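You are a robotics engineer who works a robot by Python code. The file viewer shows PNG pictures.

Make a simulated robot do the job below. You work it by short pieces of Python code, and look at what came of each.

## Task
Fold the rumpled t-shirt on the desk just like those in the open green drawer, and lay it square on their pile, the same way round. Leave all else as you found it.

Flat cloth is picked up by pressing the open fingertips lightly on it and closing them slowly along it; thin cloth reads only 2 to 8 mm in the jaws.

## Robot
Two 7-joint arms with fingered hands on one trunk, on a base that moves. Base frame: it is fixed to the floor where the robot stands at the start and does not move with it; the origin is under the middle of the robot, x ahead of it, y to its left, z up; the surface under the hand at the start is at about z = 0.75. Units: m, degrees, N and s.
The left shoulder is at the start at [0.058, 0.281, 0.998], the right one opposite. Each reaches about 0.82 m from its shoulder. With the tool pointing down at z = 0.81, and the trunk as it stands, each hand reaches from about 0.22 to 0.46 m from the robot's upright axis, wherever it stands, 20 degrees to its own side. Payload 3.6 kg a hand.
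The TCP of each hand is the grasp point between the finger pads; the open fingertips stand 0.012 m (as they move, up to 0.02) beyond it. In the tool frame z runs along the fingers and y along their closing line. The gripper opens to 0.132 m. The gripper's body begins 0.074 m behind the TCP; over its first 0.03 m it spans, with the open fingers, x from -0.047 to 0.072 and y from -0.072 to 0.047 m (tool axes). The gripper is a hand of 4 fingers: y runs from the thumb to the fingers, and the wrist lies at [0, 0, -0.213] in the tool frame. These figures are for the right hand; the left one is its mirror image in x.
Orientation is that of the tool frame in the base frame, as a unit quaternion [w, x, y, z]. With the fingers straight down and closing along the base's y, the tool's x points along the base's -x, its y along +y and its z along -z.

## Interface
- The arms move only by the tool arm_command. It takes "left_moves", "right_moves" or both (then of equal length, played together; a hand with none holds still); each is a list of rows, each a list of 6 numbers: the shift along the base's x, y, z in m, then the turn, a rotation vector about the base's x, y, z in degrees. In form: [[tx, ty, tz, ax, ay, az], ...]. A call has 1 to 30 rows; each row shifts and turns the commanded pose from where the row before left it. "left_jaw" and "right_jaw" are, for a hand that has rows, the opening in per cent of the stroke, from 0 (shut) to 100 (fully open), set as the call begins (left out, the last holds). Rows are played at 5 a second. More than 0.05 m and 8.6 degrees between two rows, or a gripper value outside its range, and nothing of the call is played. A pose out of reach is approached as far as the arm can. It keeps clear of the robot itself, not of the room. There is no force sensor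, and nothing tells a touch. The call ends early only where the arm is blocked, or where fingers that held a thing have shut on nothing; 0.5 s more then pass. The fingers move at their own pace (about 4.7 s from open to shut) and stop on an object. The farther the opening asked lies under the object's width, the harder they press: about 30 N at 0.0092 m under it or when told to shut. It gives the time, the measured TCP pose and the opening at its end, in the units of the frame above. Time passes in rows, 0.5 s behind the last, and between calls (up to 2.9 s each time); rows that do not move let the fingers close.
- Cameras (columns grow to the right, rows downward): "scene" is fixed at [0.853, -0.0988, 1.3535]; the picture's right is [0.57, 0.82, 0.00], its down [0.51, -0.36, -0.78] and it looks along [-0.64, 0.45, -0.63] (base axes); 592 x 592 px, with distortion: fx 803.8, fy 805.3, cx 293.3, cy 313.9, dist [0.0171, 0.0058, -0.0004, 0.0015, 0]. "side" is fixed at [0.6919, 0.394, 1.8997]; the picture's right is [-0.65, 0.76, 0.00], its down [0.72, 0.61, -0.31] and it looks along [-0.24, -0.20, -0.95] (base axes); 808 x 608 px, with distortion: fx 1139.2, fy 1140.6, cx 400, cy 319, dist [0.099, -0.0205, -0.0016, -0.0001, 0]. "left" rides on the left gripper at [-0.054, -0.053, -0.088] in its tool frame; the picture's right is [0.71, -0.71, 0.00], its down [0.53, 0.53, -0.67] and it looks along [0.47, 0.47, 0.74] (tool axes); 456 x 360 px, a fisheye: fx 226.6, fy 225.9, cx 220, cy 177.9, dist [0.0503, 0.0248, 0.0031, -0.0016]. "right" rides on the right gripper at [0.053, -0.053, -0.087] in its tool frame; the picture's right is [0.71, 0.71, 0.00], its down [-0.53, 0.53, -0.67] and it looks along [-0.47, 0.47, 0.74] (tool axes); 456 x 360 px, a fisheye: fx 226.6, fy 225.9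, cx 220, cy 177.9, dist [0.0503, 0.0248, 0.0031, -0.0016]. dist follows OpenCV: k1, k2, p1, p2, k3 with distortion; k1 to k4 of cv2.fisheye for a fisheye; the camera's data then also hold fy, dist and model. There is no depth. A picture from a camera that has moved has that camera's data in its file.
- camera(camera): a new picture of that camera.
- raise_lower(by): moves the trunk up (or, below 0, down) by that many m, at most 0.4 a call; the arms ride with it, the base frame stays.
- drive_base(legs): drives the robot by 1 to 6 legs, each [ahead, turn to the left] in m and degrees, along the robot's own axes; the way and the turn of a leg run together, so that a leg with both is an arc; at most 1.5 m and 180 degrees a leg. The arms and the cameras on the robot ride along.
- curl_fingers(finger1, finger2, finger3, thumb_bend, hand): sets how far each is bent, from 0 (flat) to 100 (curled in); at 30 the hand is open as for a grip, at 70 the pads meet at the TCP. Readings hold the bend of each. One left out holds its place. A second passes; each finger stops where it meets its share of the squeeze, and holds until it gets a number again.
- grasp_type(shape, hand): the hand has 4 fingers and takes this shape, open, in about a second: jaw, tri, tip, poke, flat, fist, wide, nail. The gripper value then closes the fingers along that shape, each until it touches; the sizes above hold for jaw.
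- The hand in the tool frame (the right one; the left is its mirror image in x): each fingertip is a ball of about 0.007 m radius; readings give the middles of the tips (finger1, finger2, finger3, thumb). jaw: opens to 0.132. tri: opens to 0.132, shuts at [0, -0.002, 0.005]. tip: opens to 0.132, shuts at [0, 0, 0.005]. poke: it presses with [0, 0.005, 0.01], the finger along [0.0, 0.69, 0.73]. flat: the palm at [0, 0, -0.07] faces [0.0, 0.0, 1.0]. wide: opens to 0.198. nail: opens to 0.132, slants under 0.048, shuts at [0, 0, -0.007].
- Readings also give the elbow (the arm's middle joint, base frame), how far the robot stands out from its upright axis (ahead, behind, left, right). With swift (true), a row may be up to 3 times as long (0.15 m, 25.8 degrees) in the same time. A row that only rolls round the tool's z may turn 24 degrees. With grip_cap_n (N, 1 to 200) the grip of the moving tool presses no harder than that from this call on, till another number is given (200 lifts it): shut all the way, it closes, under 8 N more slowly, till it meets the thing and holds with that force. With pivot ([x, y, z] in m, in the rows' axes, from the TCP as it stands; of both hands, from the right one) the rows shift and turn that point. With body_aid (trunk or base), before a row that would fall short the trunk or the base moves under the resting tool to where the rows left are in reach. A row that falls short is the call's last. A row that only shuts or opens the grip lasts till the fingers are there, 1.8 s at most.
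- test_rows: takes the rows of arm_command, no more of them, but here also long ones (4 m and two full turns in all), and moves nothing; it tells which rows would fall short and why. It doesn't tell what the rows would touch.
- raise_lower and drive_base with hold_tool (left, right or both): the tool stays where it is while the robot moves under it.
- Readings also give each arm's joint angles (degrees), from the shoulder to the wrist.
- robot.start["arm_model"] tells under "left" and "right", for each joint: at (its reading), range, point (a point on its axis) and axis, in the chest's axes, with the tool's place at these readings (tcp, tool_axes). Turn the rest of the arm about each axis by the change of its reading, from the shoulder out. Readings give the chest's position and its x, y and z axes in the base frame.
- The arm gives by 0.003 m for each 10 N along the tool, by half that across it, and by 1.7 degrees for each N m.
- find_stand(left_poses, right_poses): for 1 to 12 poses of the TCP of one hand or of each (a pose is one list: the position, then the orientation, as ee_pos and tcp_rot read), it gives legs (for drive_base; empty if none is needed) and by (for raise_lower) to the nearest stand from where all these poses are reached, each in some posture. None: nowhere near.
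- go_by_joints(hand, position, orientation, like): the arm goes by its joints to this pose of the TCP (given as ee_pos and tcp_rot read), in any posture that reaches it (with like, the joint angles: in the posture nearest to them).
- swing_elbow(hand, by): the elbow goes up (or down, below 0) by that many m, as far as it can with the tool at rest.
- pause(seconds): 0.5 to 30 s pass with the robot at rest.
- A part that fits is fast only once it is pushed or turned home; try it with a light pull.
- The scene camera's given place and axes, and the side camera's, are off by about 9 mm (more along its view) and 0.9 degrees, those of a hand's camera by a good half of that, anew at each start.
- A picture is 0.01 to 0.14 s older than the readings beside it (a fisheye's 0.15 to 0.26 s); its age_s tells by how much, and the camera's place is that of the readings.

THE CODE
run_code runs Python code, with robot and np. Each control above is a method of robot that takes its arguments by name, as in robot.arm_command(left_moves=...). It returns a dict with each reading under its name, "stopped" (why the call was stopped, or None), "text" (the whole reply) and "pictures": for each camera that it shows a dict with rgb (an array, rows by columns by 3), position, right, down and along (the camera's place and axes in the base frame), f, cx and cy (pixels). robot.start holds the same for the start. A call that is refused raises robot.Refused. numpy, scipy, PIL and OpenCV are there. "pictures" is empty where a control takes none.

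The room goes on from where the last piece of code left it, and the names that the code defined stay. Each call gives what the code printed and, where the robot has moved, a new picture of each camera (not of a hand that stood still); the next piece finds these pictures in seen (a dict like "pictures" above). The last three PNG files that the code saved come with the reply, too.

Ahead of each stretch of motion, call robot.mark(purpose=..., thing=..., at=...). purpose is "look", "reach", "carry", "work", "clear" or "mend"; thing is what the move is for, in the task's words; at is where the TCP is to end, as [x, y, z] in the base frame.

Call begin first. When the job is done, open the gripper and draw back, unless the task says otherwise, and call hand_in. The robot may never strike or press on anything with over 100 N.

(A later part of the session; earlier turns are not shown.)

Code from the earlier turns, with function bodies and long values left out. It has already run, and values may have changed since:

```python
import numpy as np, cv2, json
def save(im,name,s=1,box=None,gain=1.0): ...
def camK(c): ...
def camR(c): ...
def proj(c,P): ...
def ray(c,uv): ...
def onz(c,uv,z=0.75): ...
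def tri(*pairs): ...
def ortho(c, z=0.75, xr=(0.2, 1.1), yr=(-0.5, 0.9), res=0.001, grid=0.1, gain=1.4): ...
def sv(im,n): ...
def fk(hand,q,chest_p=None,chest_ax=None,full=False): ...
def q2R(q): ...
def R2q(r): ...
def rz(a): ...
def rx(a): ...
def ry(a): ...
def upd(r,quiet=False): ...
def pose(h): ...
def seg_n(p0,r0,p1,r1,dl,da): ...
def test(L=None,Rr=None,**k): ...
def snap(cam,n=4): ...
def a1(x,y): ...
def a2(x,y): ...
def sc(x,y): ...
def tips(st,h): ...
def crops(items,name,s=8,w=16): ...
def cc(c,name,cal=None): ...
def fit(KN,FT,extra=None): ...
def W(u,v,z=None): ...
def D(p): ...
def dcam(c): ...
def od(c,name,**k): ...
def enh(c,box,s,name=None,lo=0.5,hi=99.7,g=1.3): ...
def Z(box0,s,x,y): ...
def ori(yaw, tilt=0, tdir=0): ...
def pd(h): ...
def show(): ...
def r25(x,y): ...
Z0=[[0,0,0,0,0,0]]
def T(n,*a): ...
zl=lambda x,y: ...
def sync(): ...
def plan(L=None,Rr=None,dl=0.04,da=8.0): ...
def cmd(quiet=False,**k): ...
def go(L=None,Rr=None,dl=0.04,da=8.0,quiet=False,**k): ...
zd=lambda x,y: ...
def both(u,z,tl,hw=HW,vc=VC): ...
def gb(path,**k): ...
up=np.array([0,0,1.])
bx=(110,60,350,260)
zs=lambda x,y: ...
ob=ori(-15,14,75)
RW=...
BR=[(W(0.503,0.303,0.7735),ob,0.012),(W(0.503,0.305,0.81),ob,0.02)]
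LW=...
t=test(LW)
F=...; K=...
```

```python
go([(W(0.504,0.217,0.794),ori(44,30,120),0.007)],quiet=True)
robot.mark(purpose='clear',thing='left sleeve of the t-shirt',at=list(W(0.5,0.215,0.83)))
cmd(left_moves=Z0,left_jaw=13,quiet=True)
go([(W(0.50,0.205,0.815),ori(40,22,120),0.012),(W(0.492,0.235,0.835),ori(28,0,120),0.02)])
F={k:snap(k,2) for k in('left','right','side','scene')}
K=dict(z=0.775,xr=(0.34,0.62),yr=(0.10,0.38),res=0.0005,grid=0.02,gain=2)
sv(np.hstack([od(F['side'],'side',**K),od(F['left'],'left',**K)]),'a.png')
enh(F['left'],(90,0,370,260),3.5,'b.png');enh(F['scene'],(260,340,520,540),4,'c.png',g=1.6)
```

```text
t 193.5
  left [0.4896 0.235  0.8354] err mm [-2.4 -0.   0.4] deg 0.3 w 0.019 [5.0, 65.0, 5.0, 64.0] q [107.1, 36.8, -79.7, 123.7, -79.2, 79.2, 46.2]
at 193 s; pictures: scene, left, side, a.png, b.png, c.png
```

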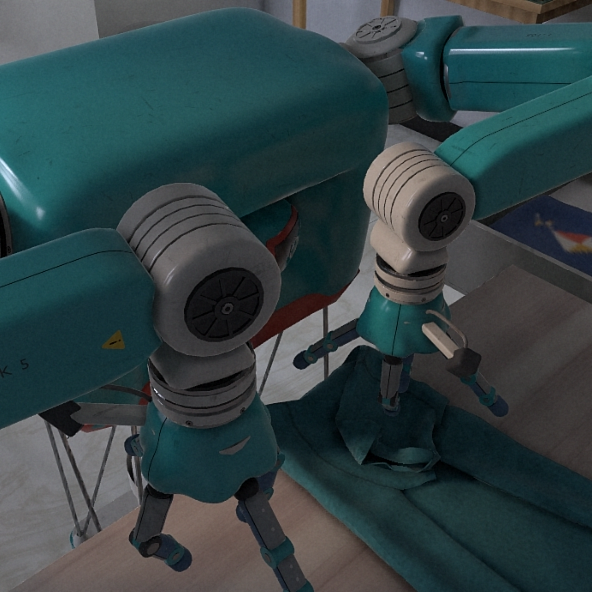

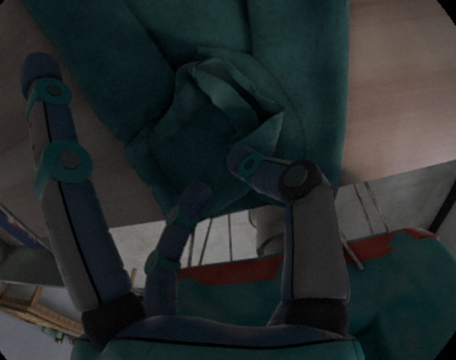

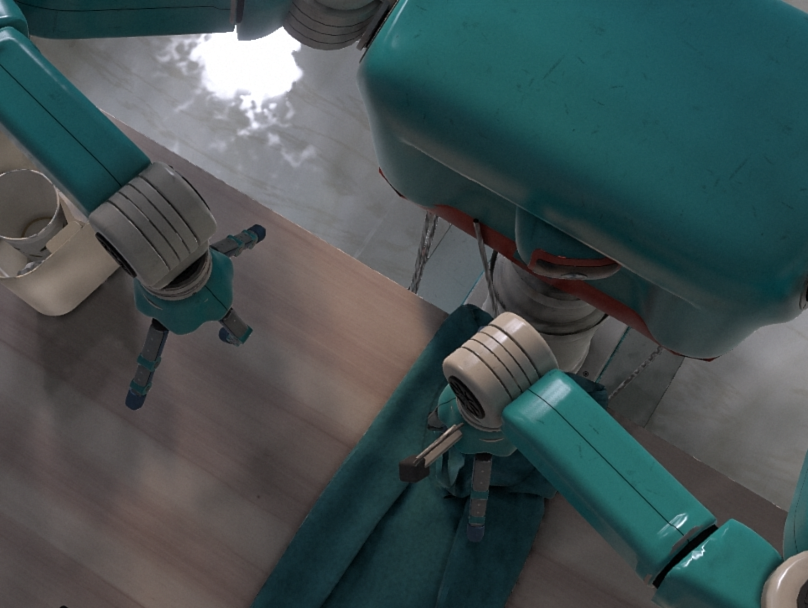

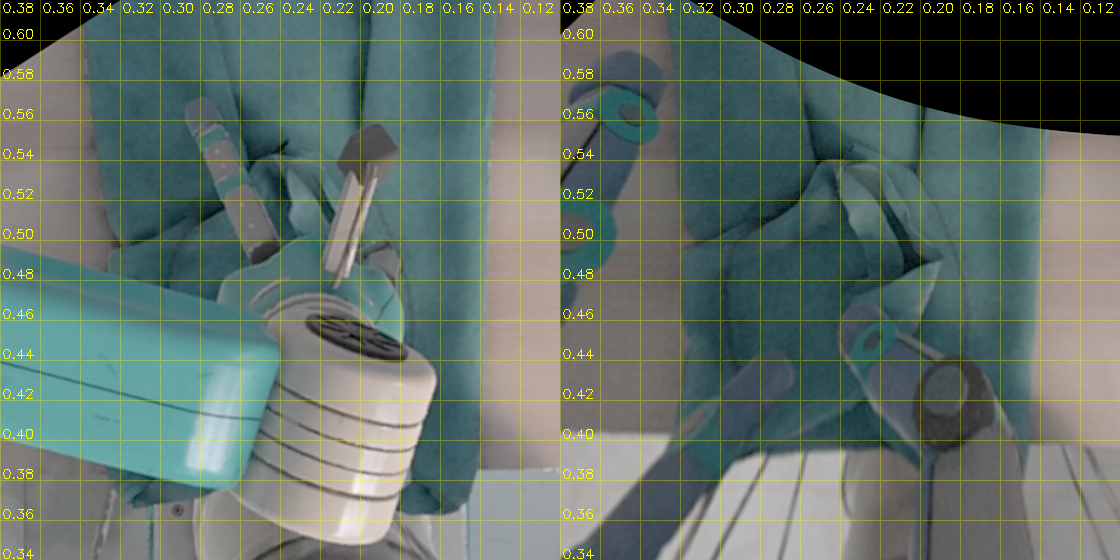

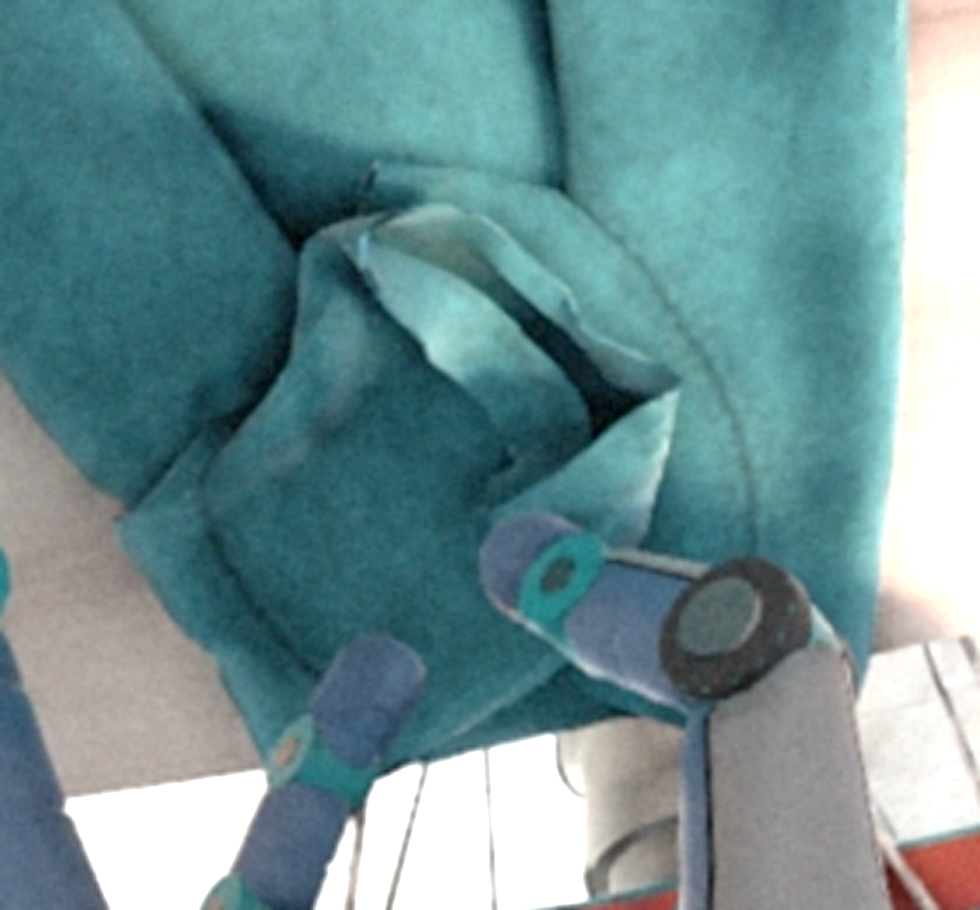

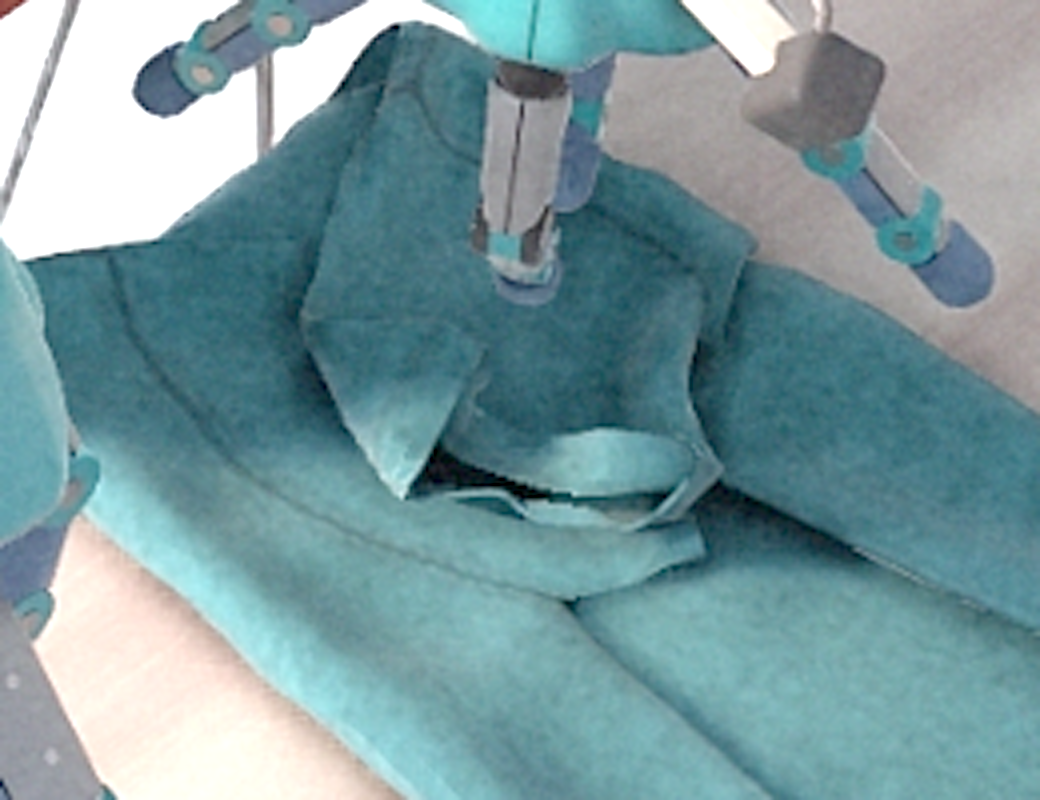

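```python
ob=ori(88)
LW=[(W(0.497,0.266,0.805),ob,0.02),(W(0.497,0.264,0.780),ob,0.0125),(W(0.482,0.168,0.778),ob,0.012),(W(0.482,0.165,0.82),ob,0.021)]
L2=[(W(0.60,0.28,0.87),ori(45)),(W(0.775,0.345,0.83),ori(12))]
t=test(LW+L2)
if t.startswith('every'):
    robot.mark(purpose='work',thing='left cuff of the t-shirt: brush it flat',at=list(LW[2][0]))
    go(LW,left_jaw=23,da=8.4,quiet=True)
    robot.mark(purpose='reach',thing='left hem corner of the t-shirt',at=list(L2[-1][0]))
    go(L2,left_jaw=26)
    F={k:snap(k,3) for k in('left','right','side','scene')}
    K=dict(z=0.768,xr=(0.33,0.86),yr=(0.08,0.44),res=0.0007,grid=0.05,gain=2)
    sv(np.hstack([od(F['side'],'side',**K),od(F['left'],'left',**K)]),'a.png')
    enh(F['left'],(90,0,370,260),3.5,'b.png');enh(F['scene'],(260,340,520,540),4,'c.png',g=1.6)
```

```text
every row is in reach
left fingertips at the last pose, as now bent (base frame): [[0.805, 0.486, 0.839], [0.71, 0.468, 0.825], [0.625, 0.419, 0.839], [0.721, 0.438, 0.825]]
t 201.1
  left [0.7731 0.3442 0.8296] err mm [-1.9 -0.8 -0.4] deg 0.3 w 0.0343 [5.0, 60.0, 5.0, 60.0] q [97.5, 37.8, -78.4, 64.7, -82.2, 89.0, -30.9]
at 201 s; pictures: scene, left, side, a.png, b.png, c.png
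```

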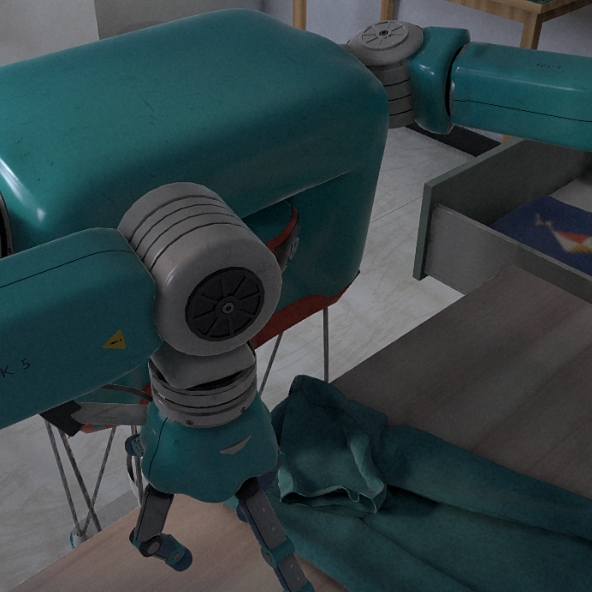

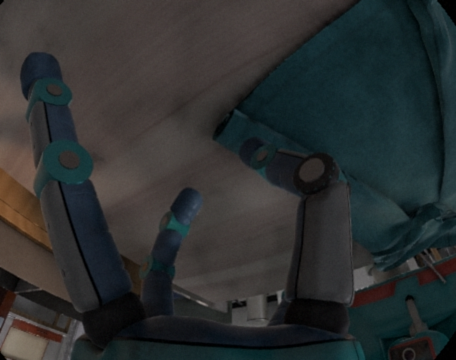

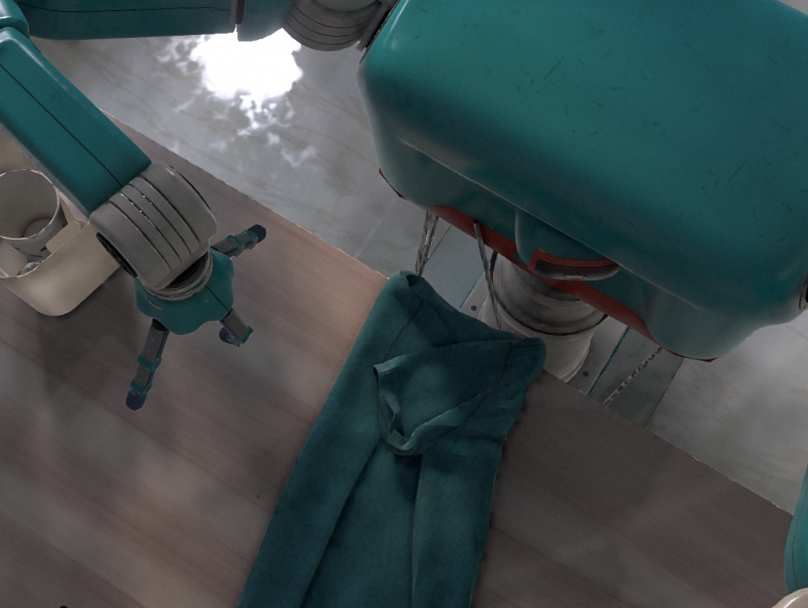

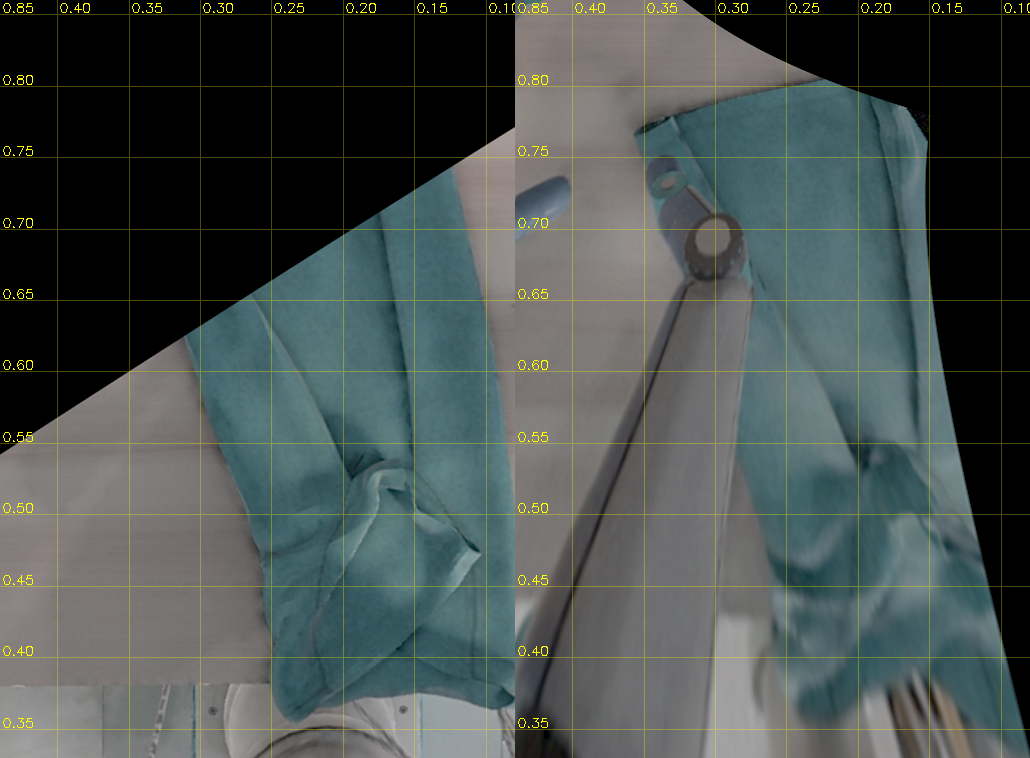

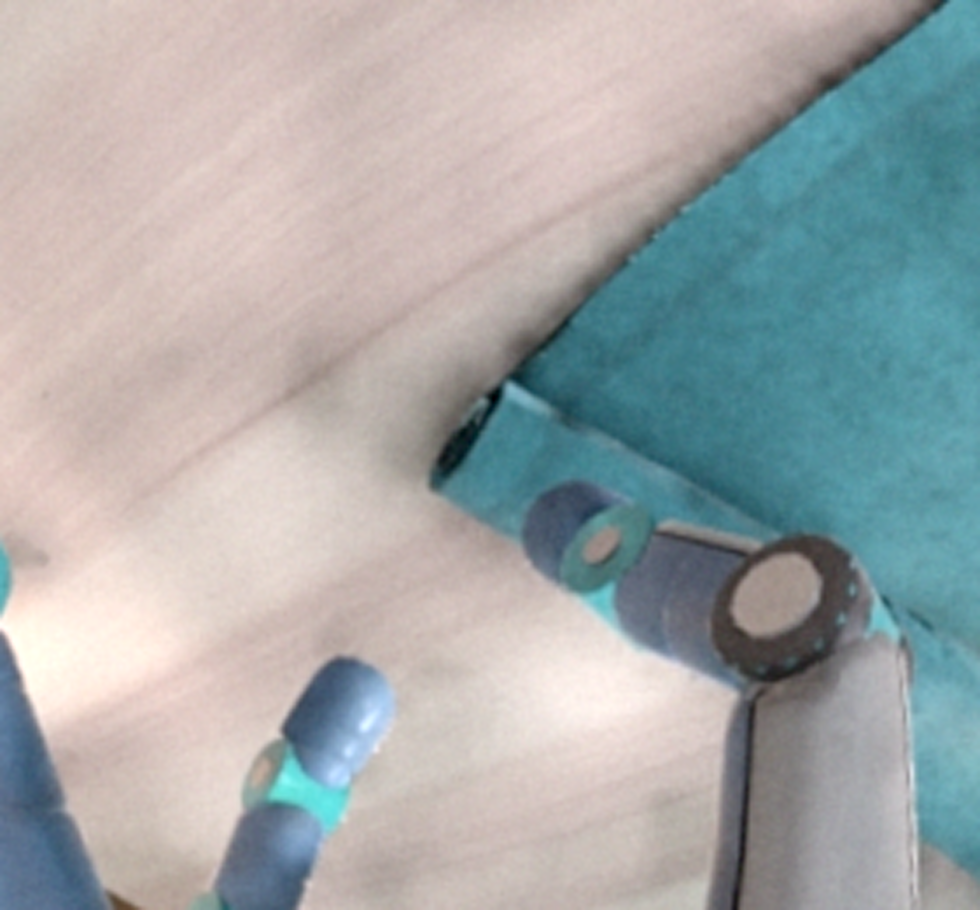

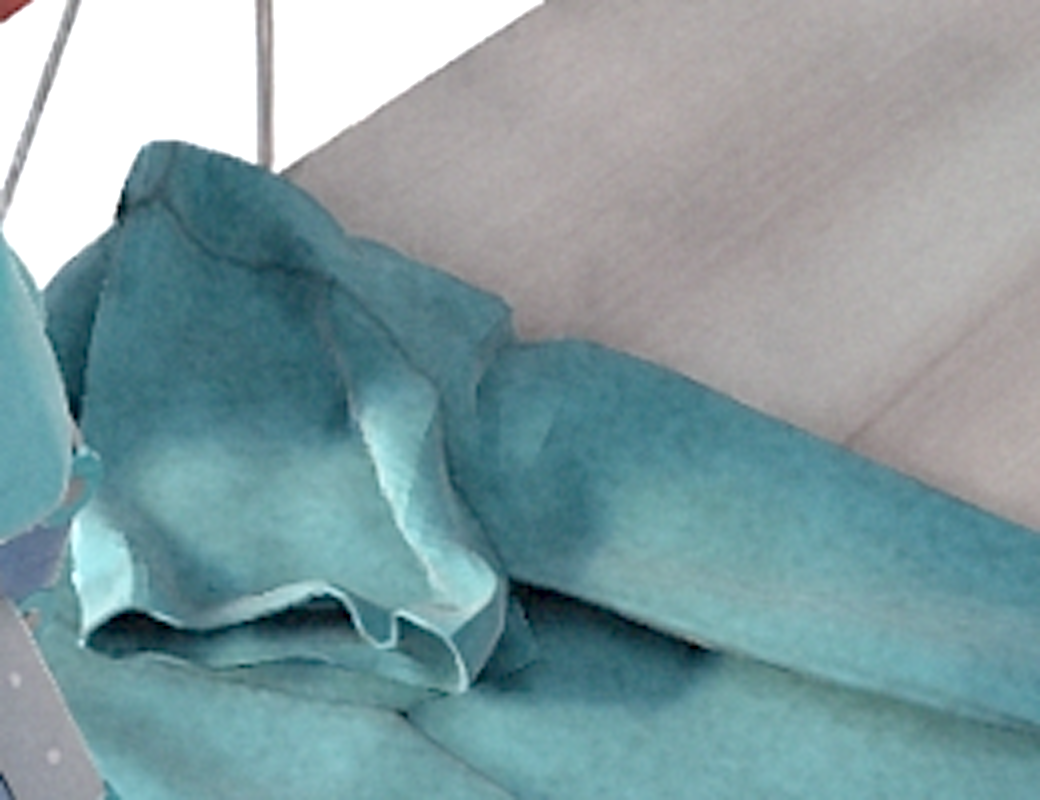

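```python
K=dict(z=0.765,xr=(0.33,0.86),yr=(0.02,0.40),res=0.0006,grid=0.05,gain=2)
F={k:snap(k,4) for k in('left','right','side','scene')}
sv(np.hstack([od(F['side'],'side',**K),od(F['right'],'right',**K)]),'a.png')
enh(F['side'],(290,260,570,540),3.8,'b.png',g=1.5)
```

```text
at 201 s; pictures: a.png, b.png
```

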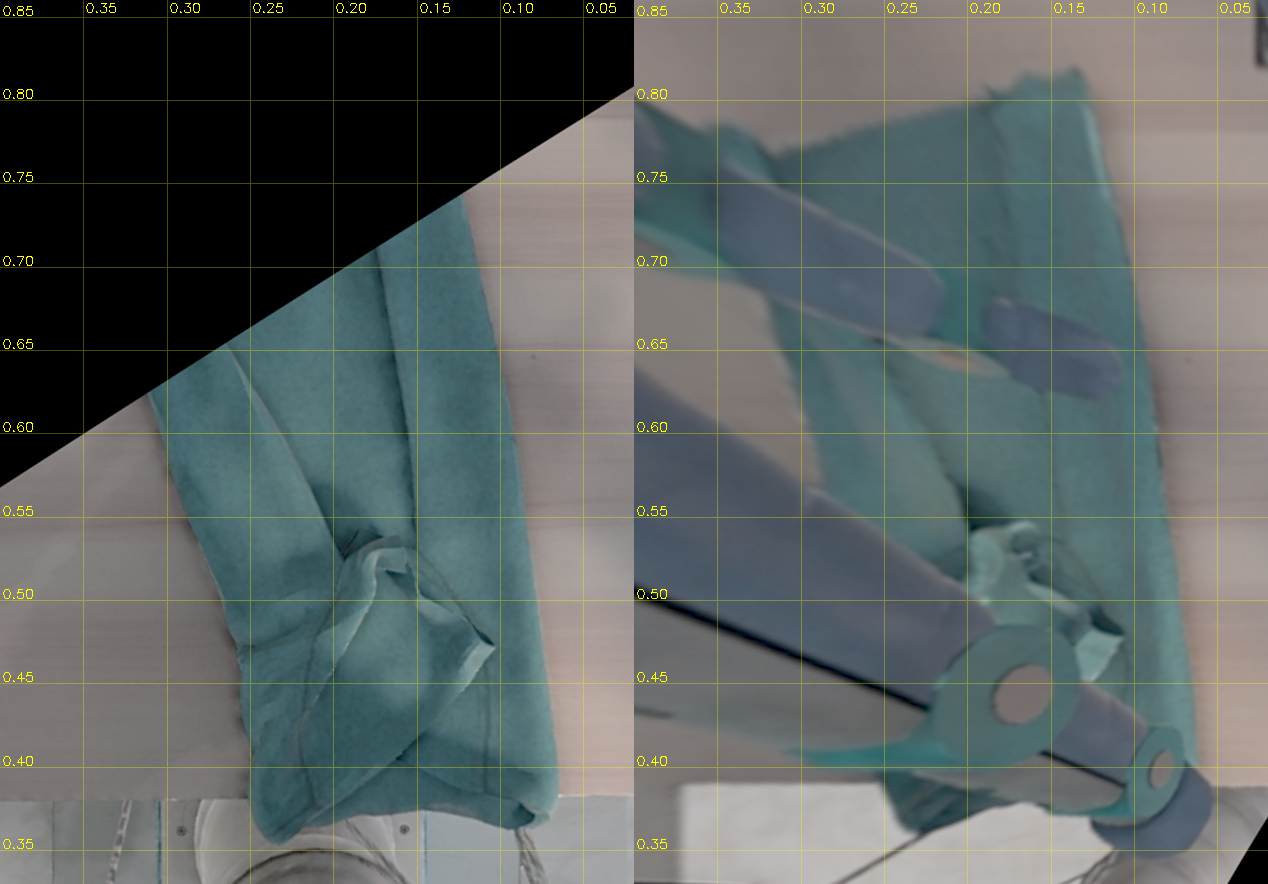

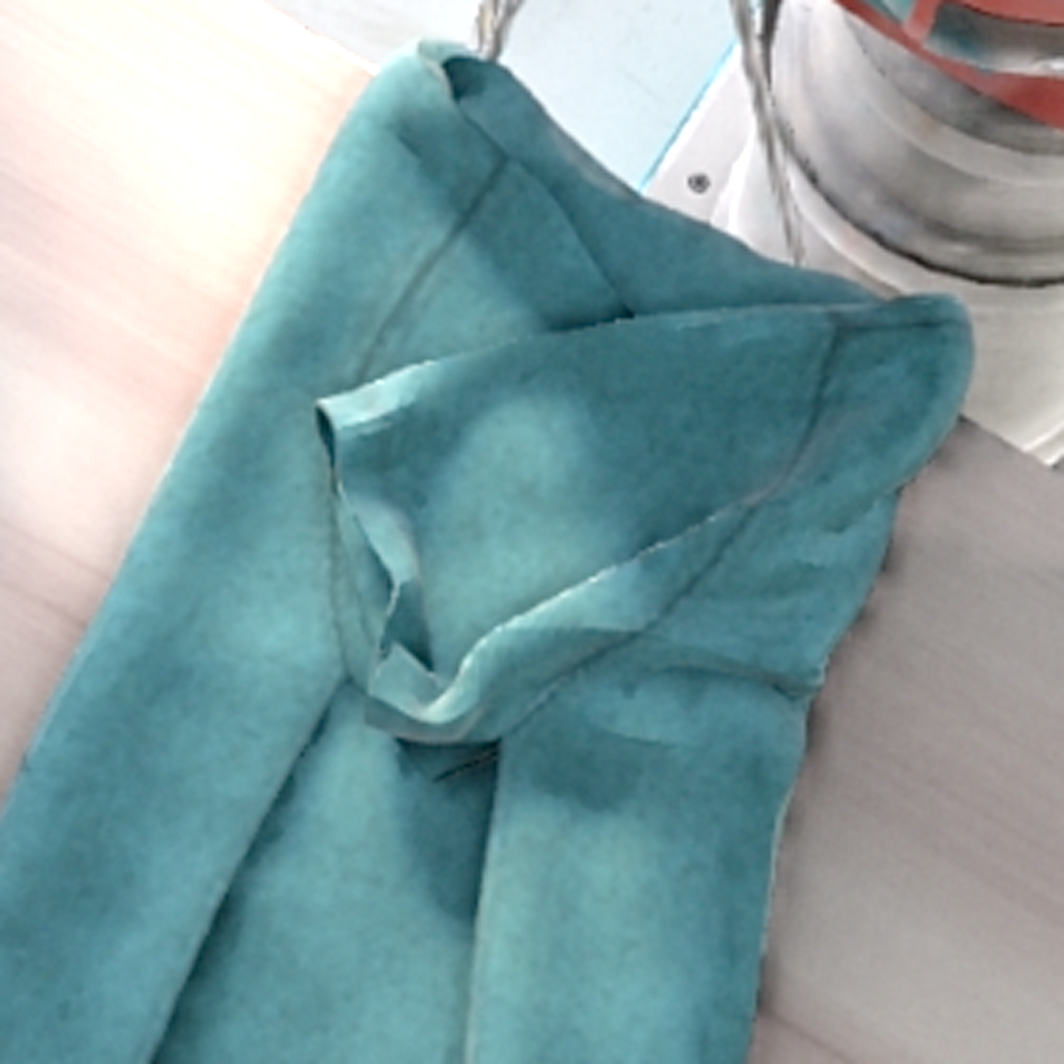

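```python
oL=ori(22)
gL=W(0.752,0.329,0.7715)
go([(gL+0.02*up,oL,0.02),(gL,oL,0.01)],left_jaw=26)
H1=snap('left',2)
K=dict(z=0.768,xr=(0.68,0.82),yr=(0.26,0.40),res=0.00025,grid=0.02,gain=2.2)
sv(np.hstack([od(H1,'left',**K),od(F['left'],'left',**K)]),'a.png');enh(H1,bx,3.5,'b.png');show()
```

```text
t 202.4
  left [0.75   0.3288 0.7711] err mm [-2.  -0.2 -0.4] deg 0.3 w 0.0343 [5.0, 60.0, 5.0, 60.0] q [92.8, 37.4, -80.7, 72.3, -85.6, 83.0, -14.5]
left [0.75   0.3288 0.7711] w 0.0343 [5.0, 60.0, 5.0, 60.0] [[0.839, 0.364, 0.779], [0.741, 0.351, 0.767], [0.66, 0.293, 0.781], [0.759, 0.307, 0.766]]
right [ 0.558  -0.0285  0.9217] w 0.0418 [9.0, 58.0, 6.0, 58.0] [[0.466, -0.029, 0.927], [0.558, -0.002, 0.917], [0.653, -0.029, 0.931], [0.558, -0.055, 0.917]]
at 202 s; pictures: scene, left, side, a.png, b.png
```

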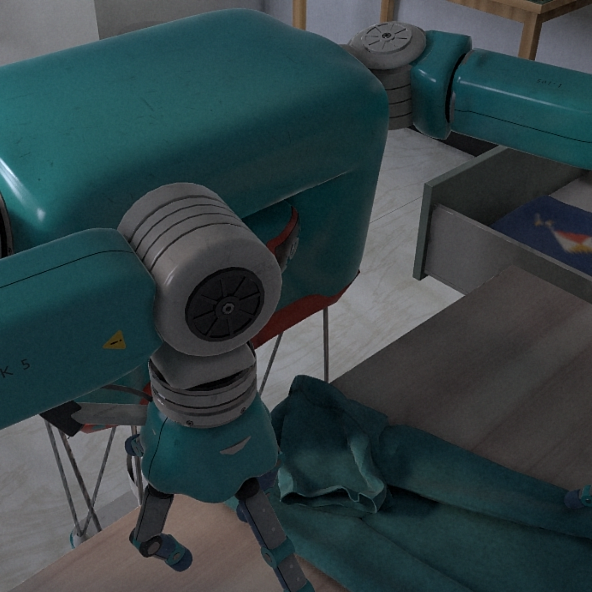

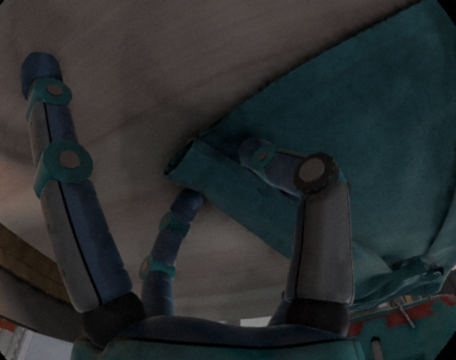

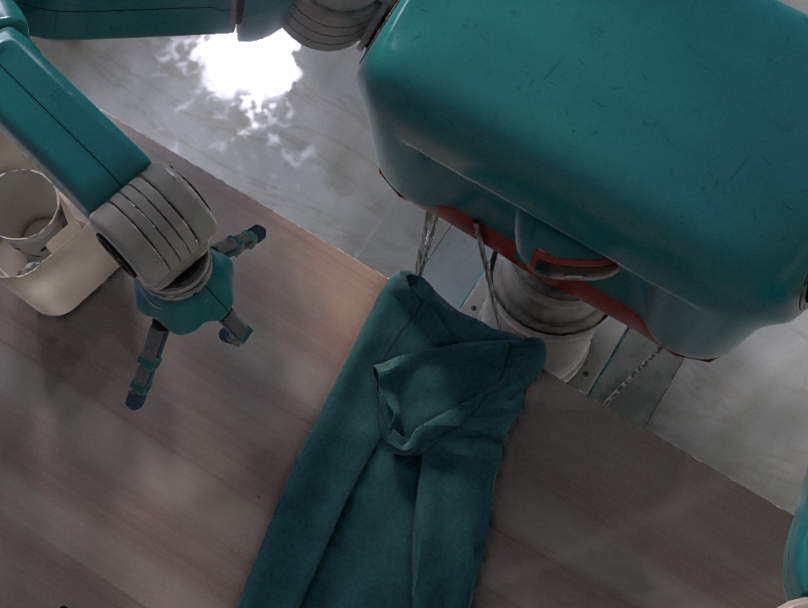

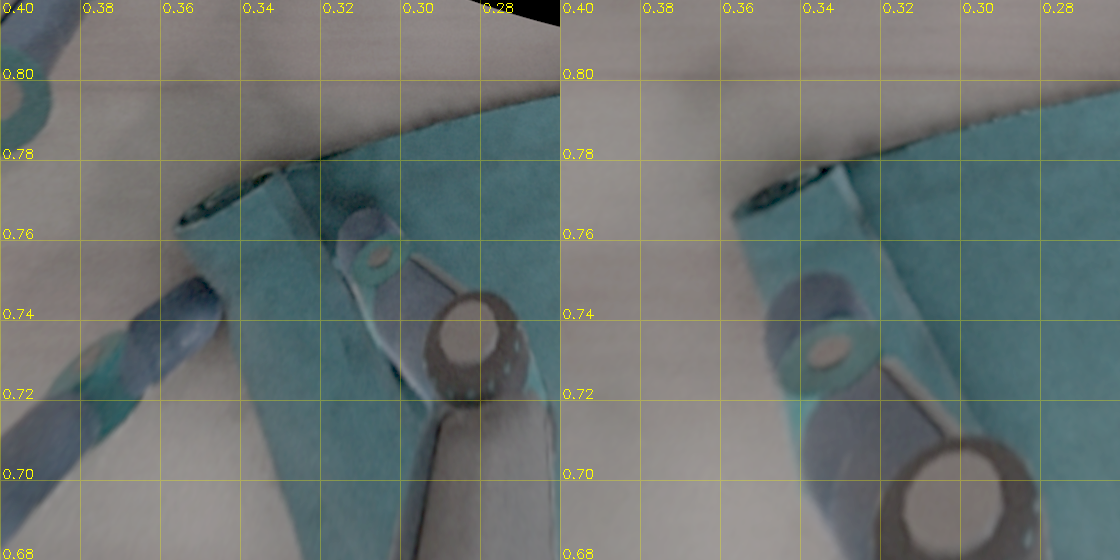

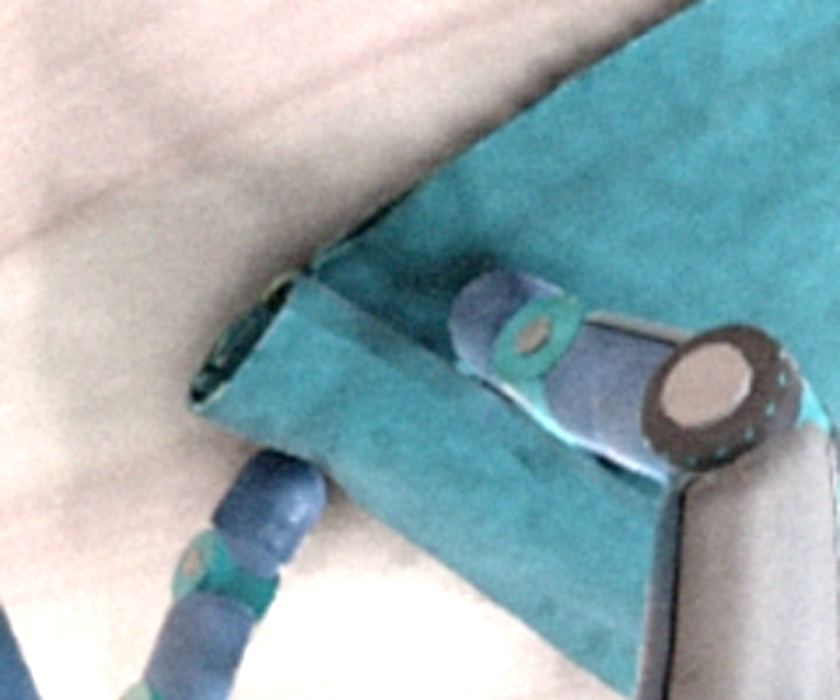

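```python
robot.mark(purpose='work',thing='left side of the t-shirt: fold the hem corner in',at=list(W(0.78,0.27,0.785)))
cmd(left_moves=Z0*2,left_jaw=0)
H1=snap('left',1)
go([(W(0.756,0.321,0.790),ori(20),0.009),(W(0.770,0.295,0.794),ori(14),0.011)])
H2=snap('left',2)
sv(np.hstack([enh(H1,bx,2.6),enh(H2,bx,2.6)]),'a.png')
K=dict(z=0.765,xr=(0.33,0.86),yr=(0.02,0.40),res=0.0007,grid=0.05,gain=2)
sv(np.hstack([od(snap('side',2),'side',**K),od(H2,'left',**K)]),'b.png')
```

```text
t 204.9
  left [0.75  0.329 0.772] err mm [-2.  -0.   0.5] deg 0.3 w 0.0 [19.0, 67.0, 18.0, 70.0] q [92.9, 37.4, -80.7, 72.3, -85.5, 83.1, -14.6]
t 206.9
  left [0.7682 0.2941 0.7942] err mm [-1.8 -0.9  0.2] deg 0.5 w 0.0 [28.0, 67.0, 27.0, 70.0] q [96.2, 30.1, -79.5, 61.3, -84.1, 85.9, -25.8]
at 207 s; pictures: scene, left, side, a.png, b.png
```

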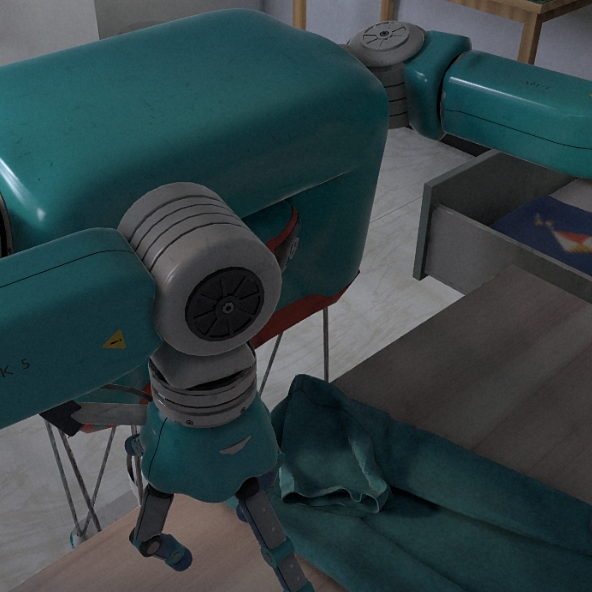

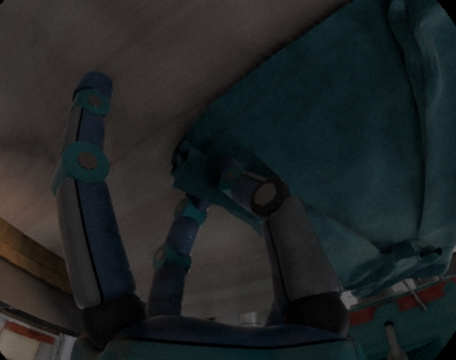

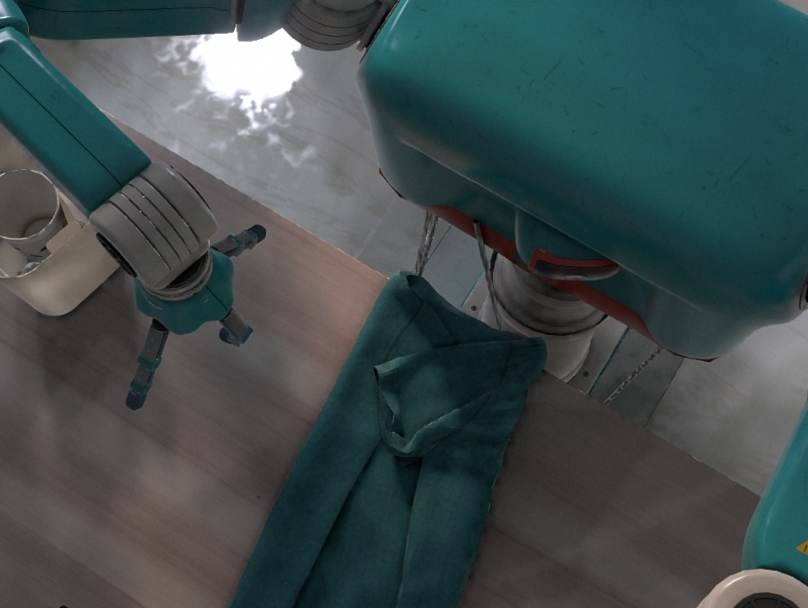

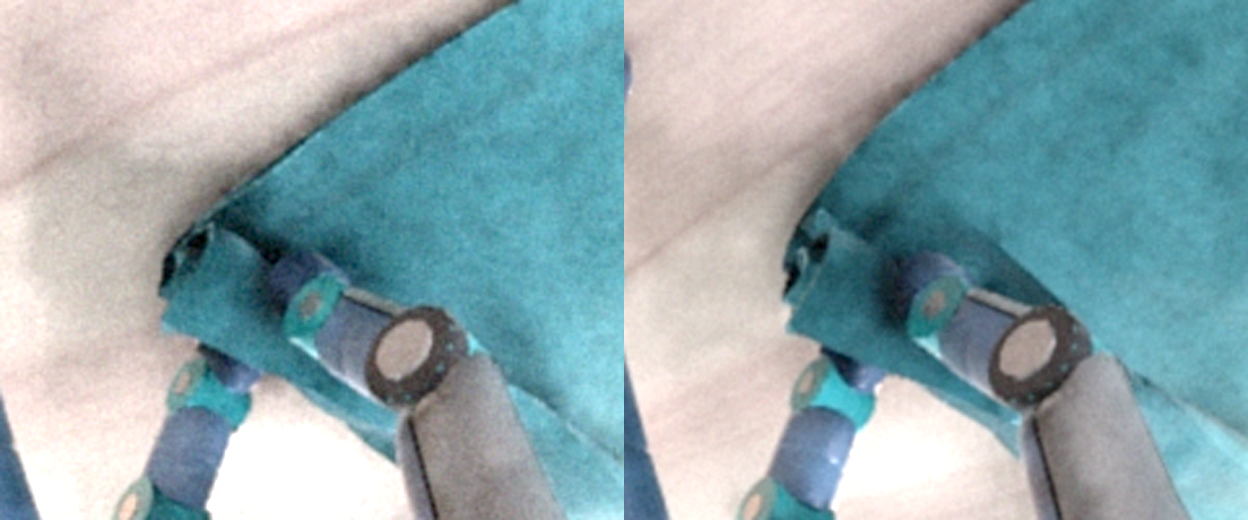

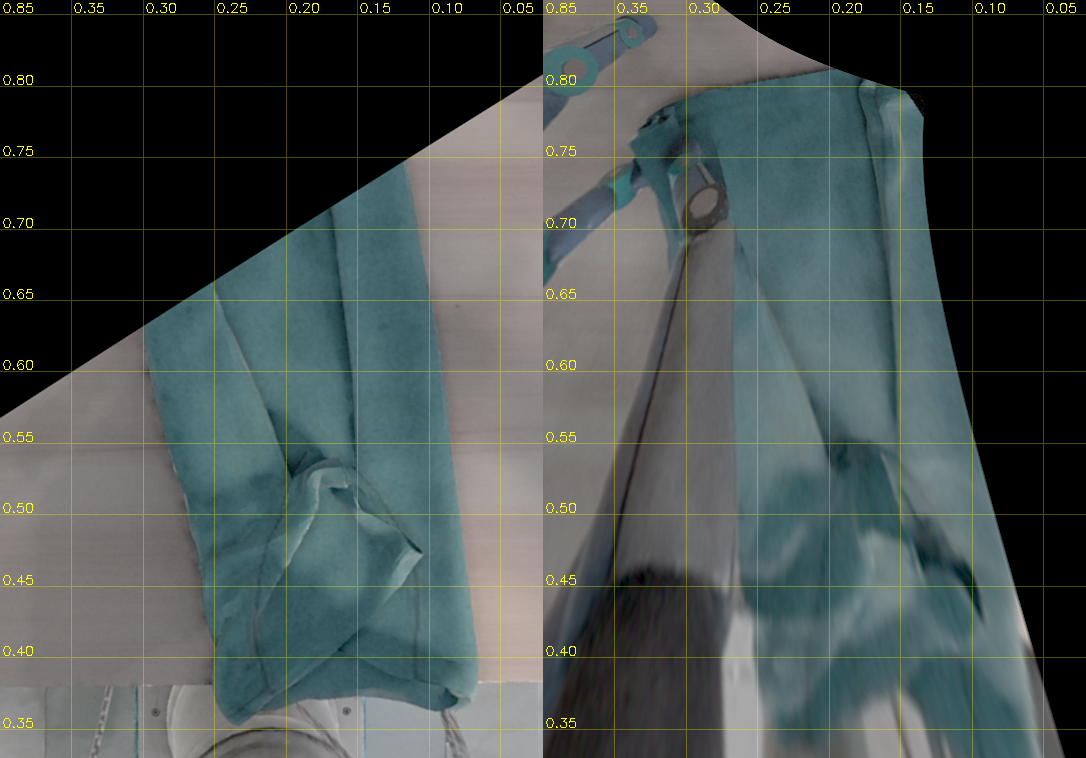

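```python
go([(W(0.777,0.276,0.787),ori(10),0.01)],quiet=True)
robot.mark(purpose='clear',thing='left hem corner of the t-shirt',at=list(W(0.77,0.30,0.84)))
cmd(left_moves=Z0,left_jaw=28,quiet=True)
go([(W(0.775,0.272,0.81),ori(10),0.012),(W(0.76,0.33,0.86),ori(8),0.03)],[(W(0.60,0.0,0.91),ori(2)),(W(0.74,0.07,0.88),ori(4))],left_jaw=31)
F={k:snap(k,3) for k in('left','right','side','scene')}
K=dict(z=0.765,xr=(0.56,0.86),yr=(0.06,0.38),res=0.0005,grid=0.05,gain=2.1)
sv(np.hstack([od(F['left'],'left',**K),od(F['right'],'right',**K)]),'a.png')
enh(F['left'],(170,0,430,240),3.5,'b.png')
```

```text
t 212.4
  left [0.7585 0.3298 0.8599] err mm [-1.5 -0.2 -0.1] deg 0.2 w 0.0398 [6.0, 58.0, 10.0, 58.0] q [100.1, 38.6, -76.8, 68.5, -81.1, 91.7, -31.0]
  right [0.7377 0.0711 0.8814] err mm [-2.3  1.1  1.4] deg 0.2 w 0.0418 [9.0, 58.0, 6.0, 58.0] q [99.7, 38.7, -71.2, 73.1, 97.1, -95.9, -38.4]
at 212 s; pictures: scene, right, left, side, a.png, b.png
```

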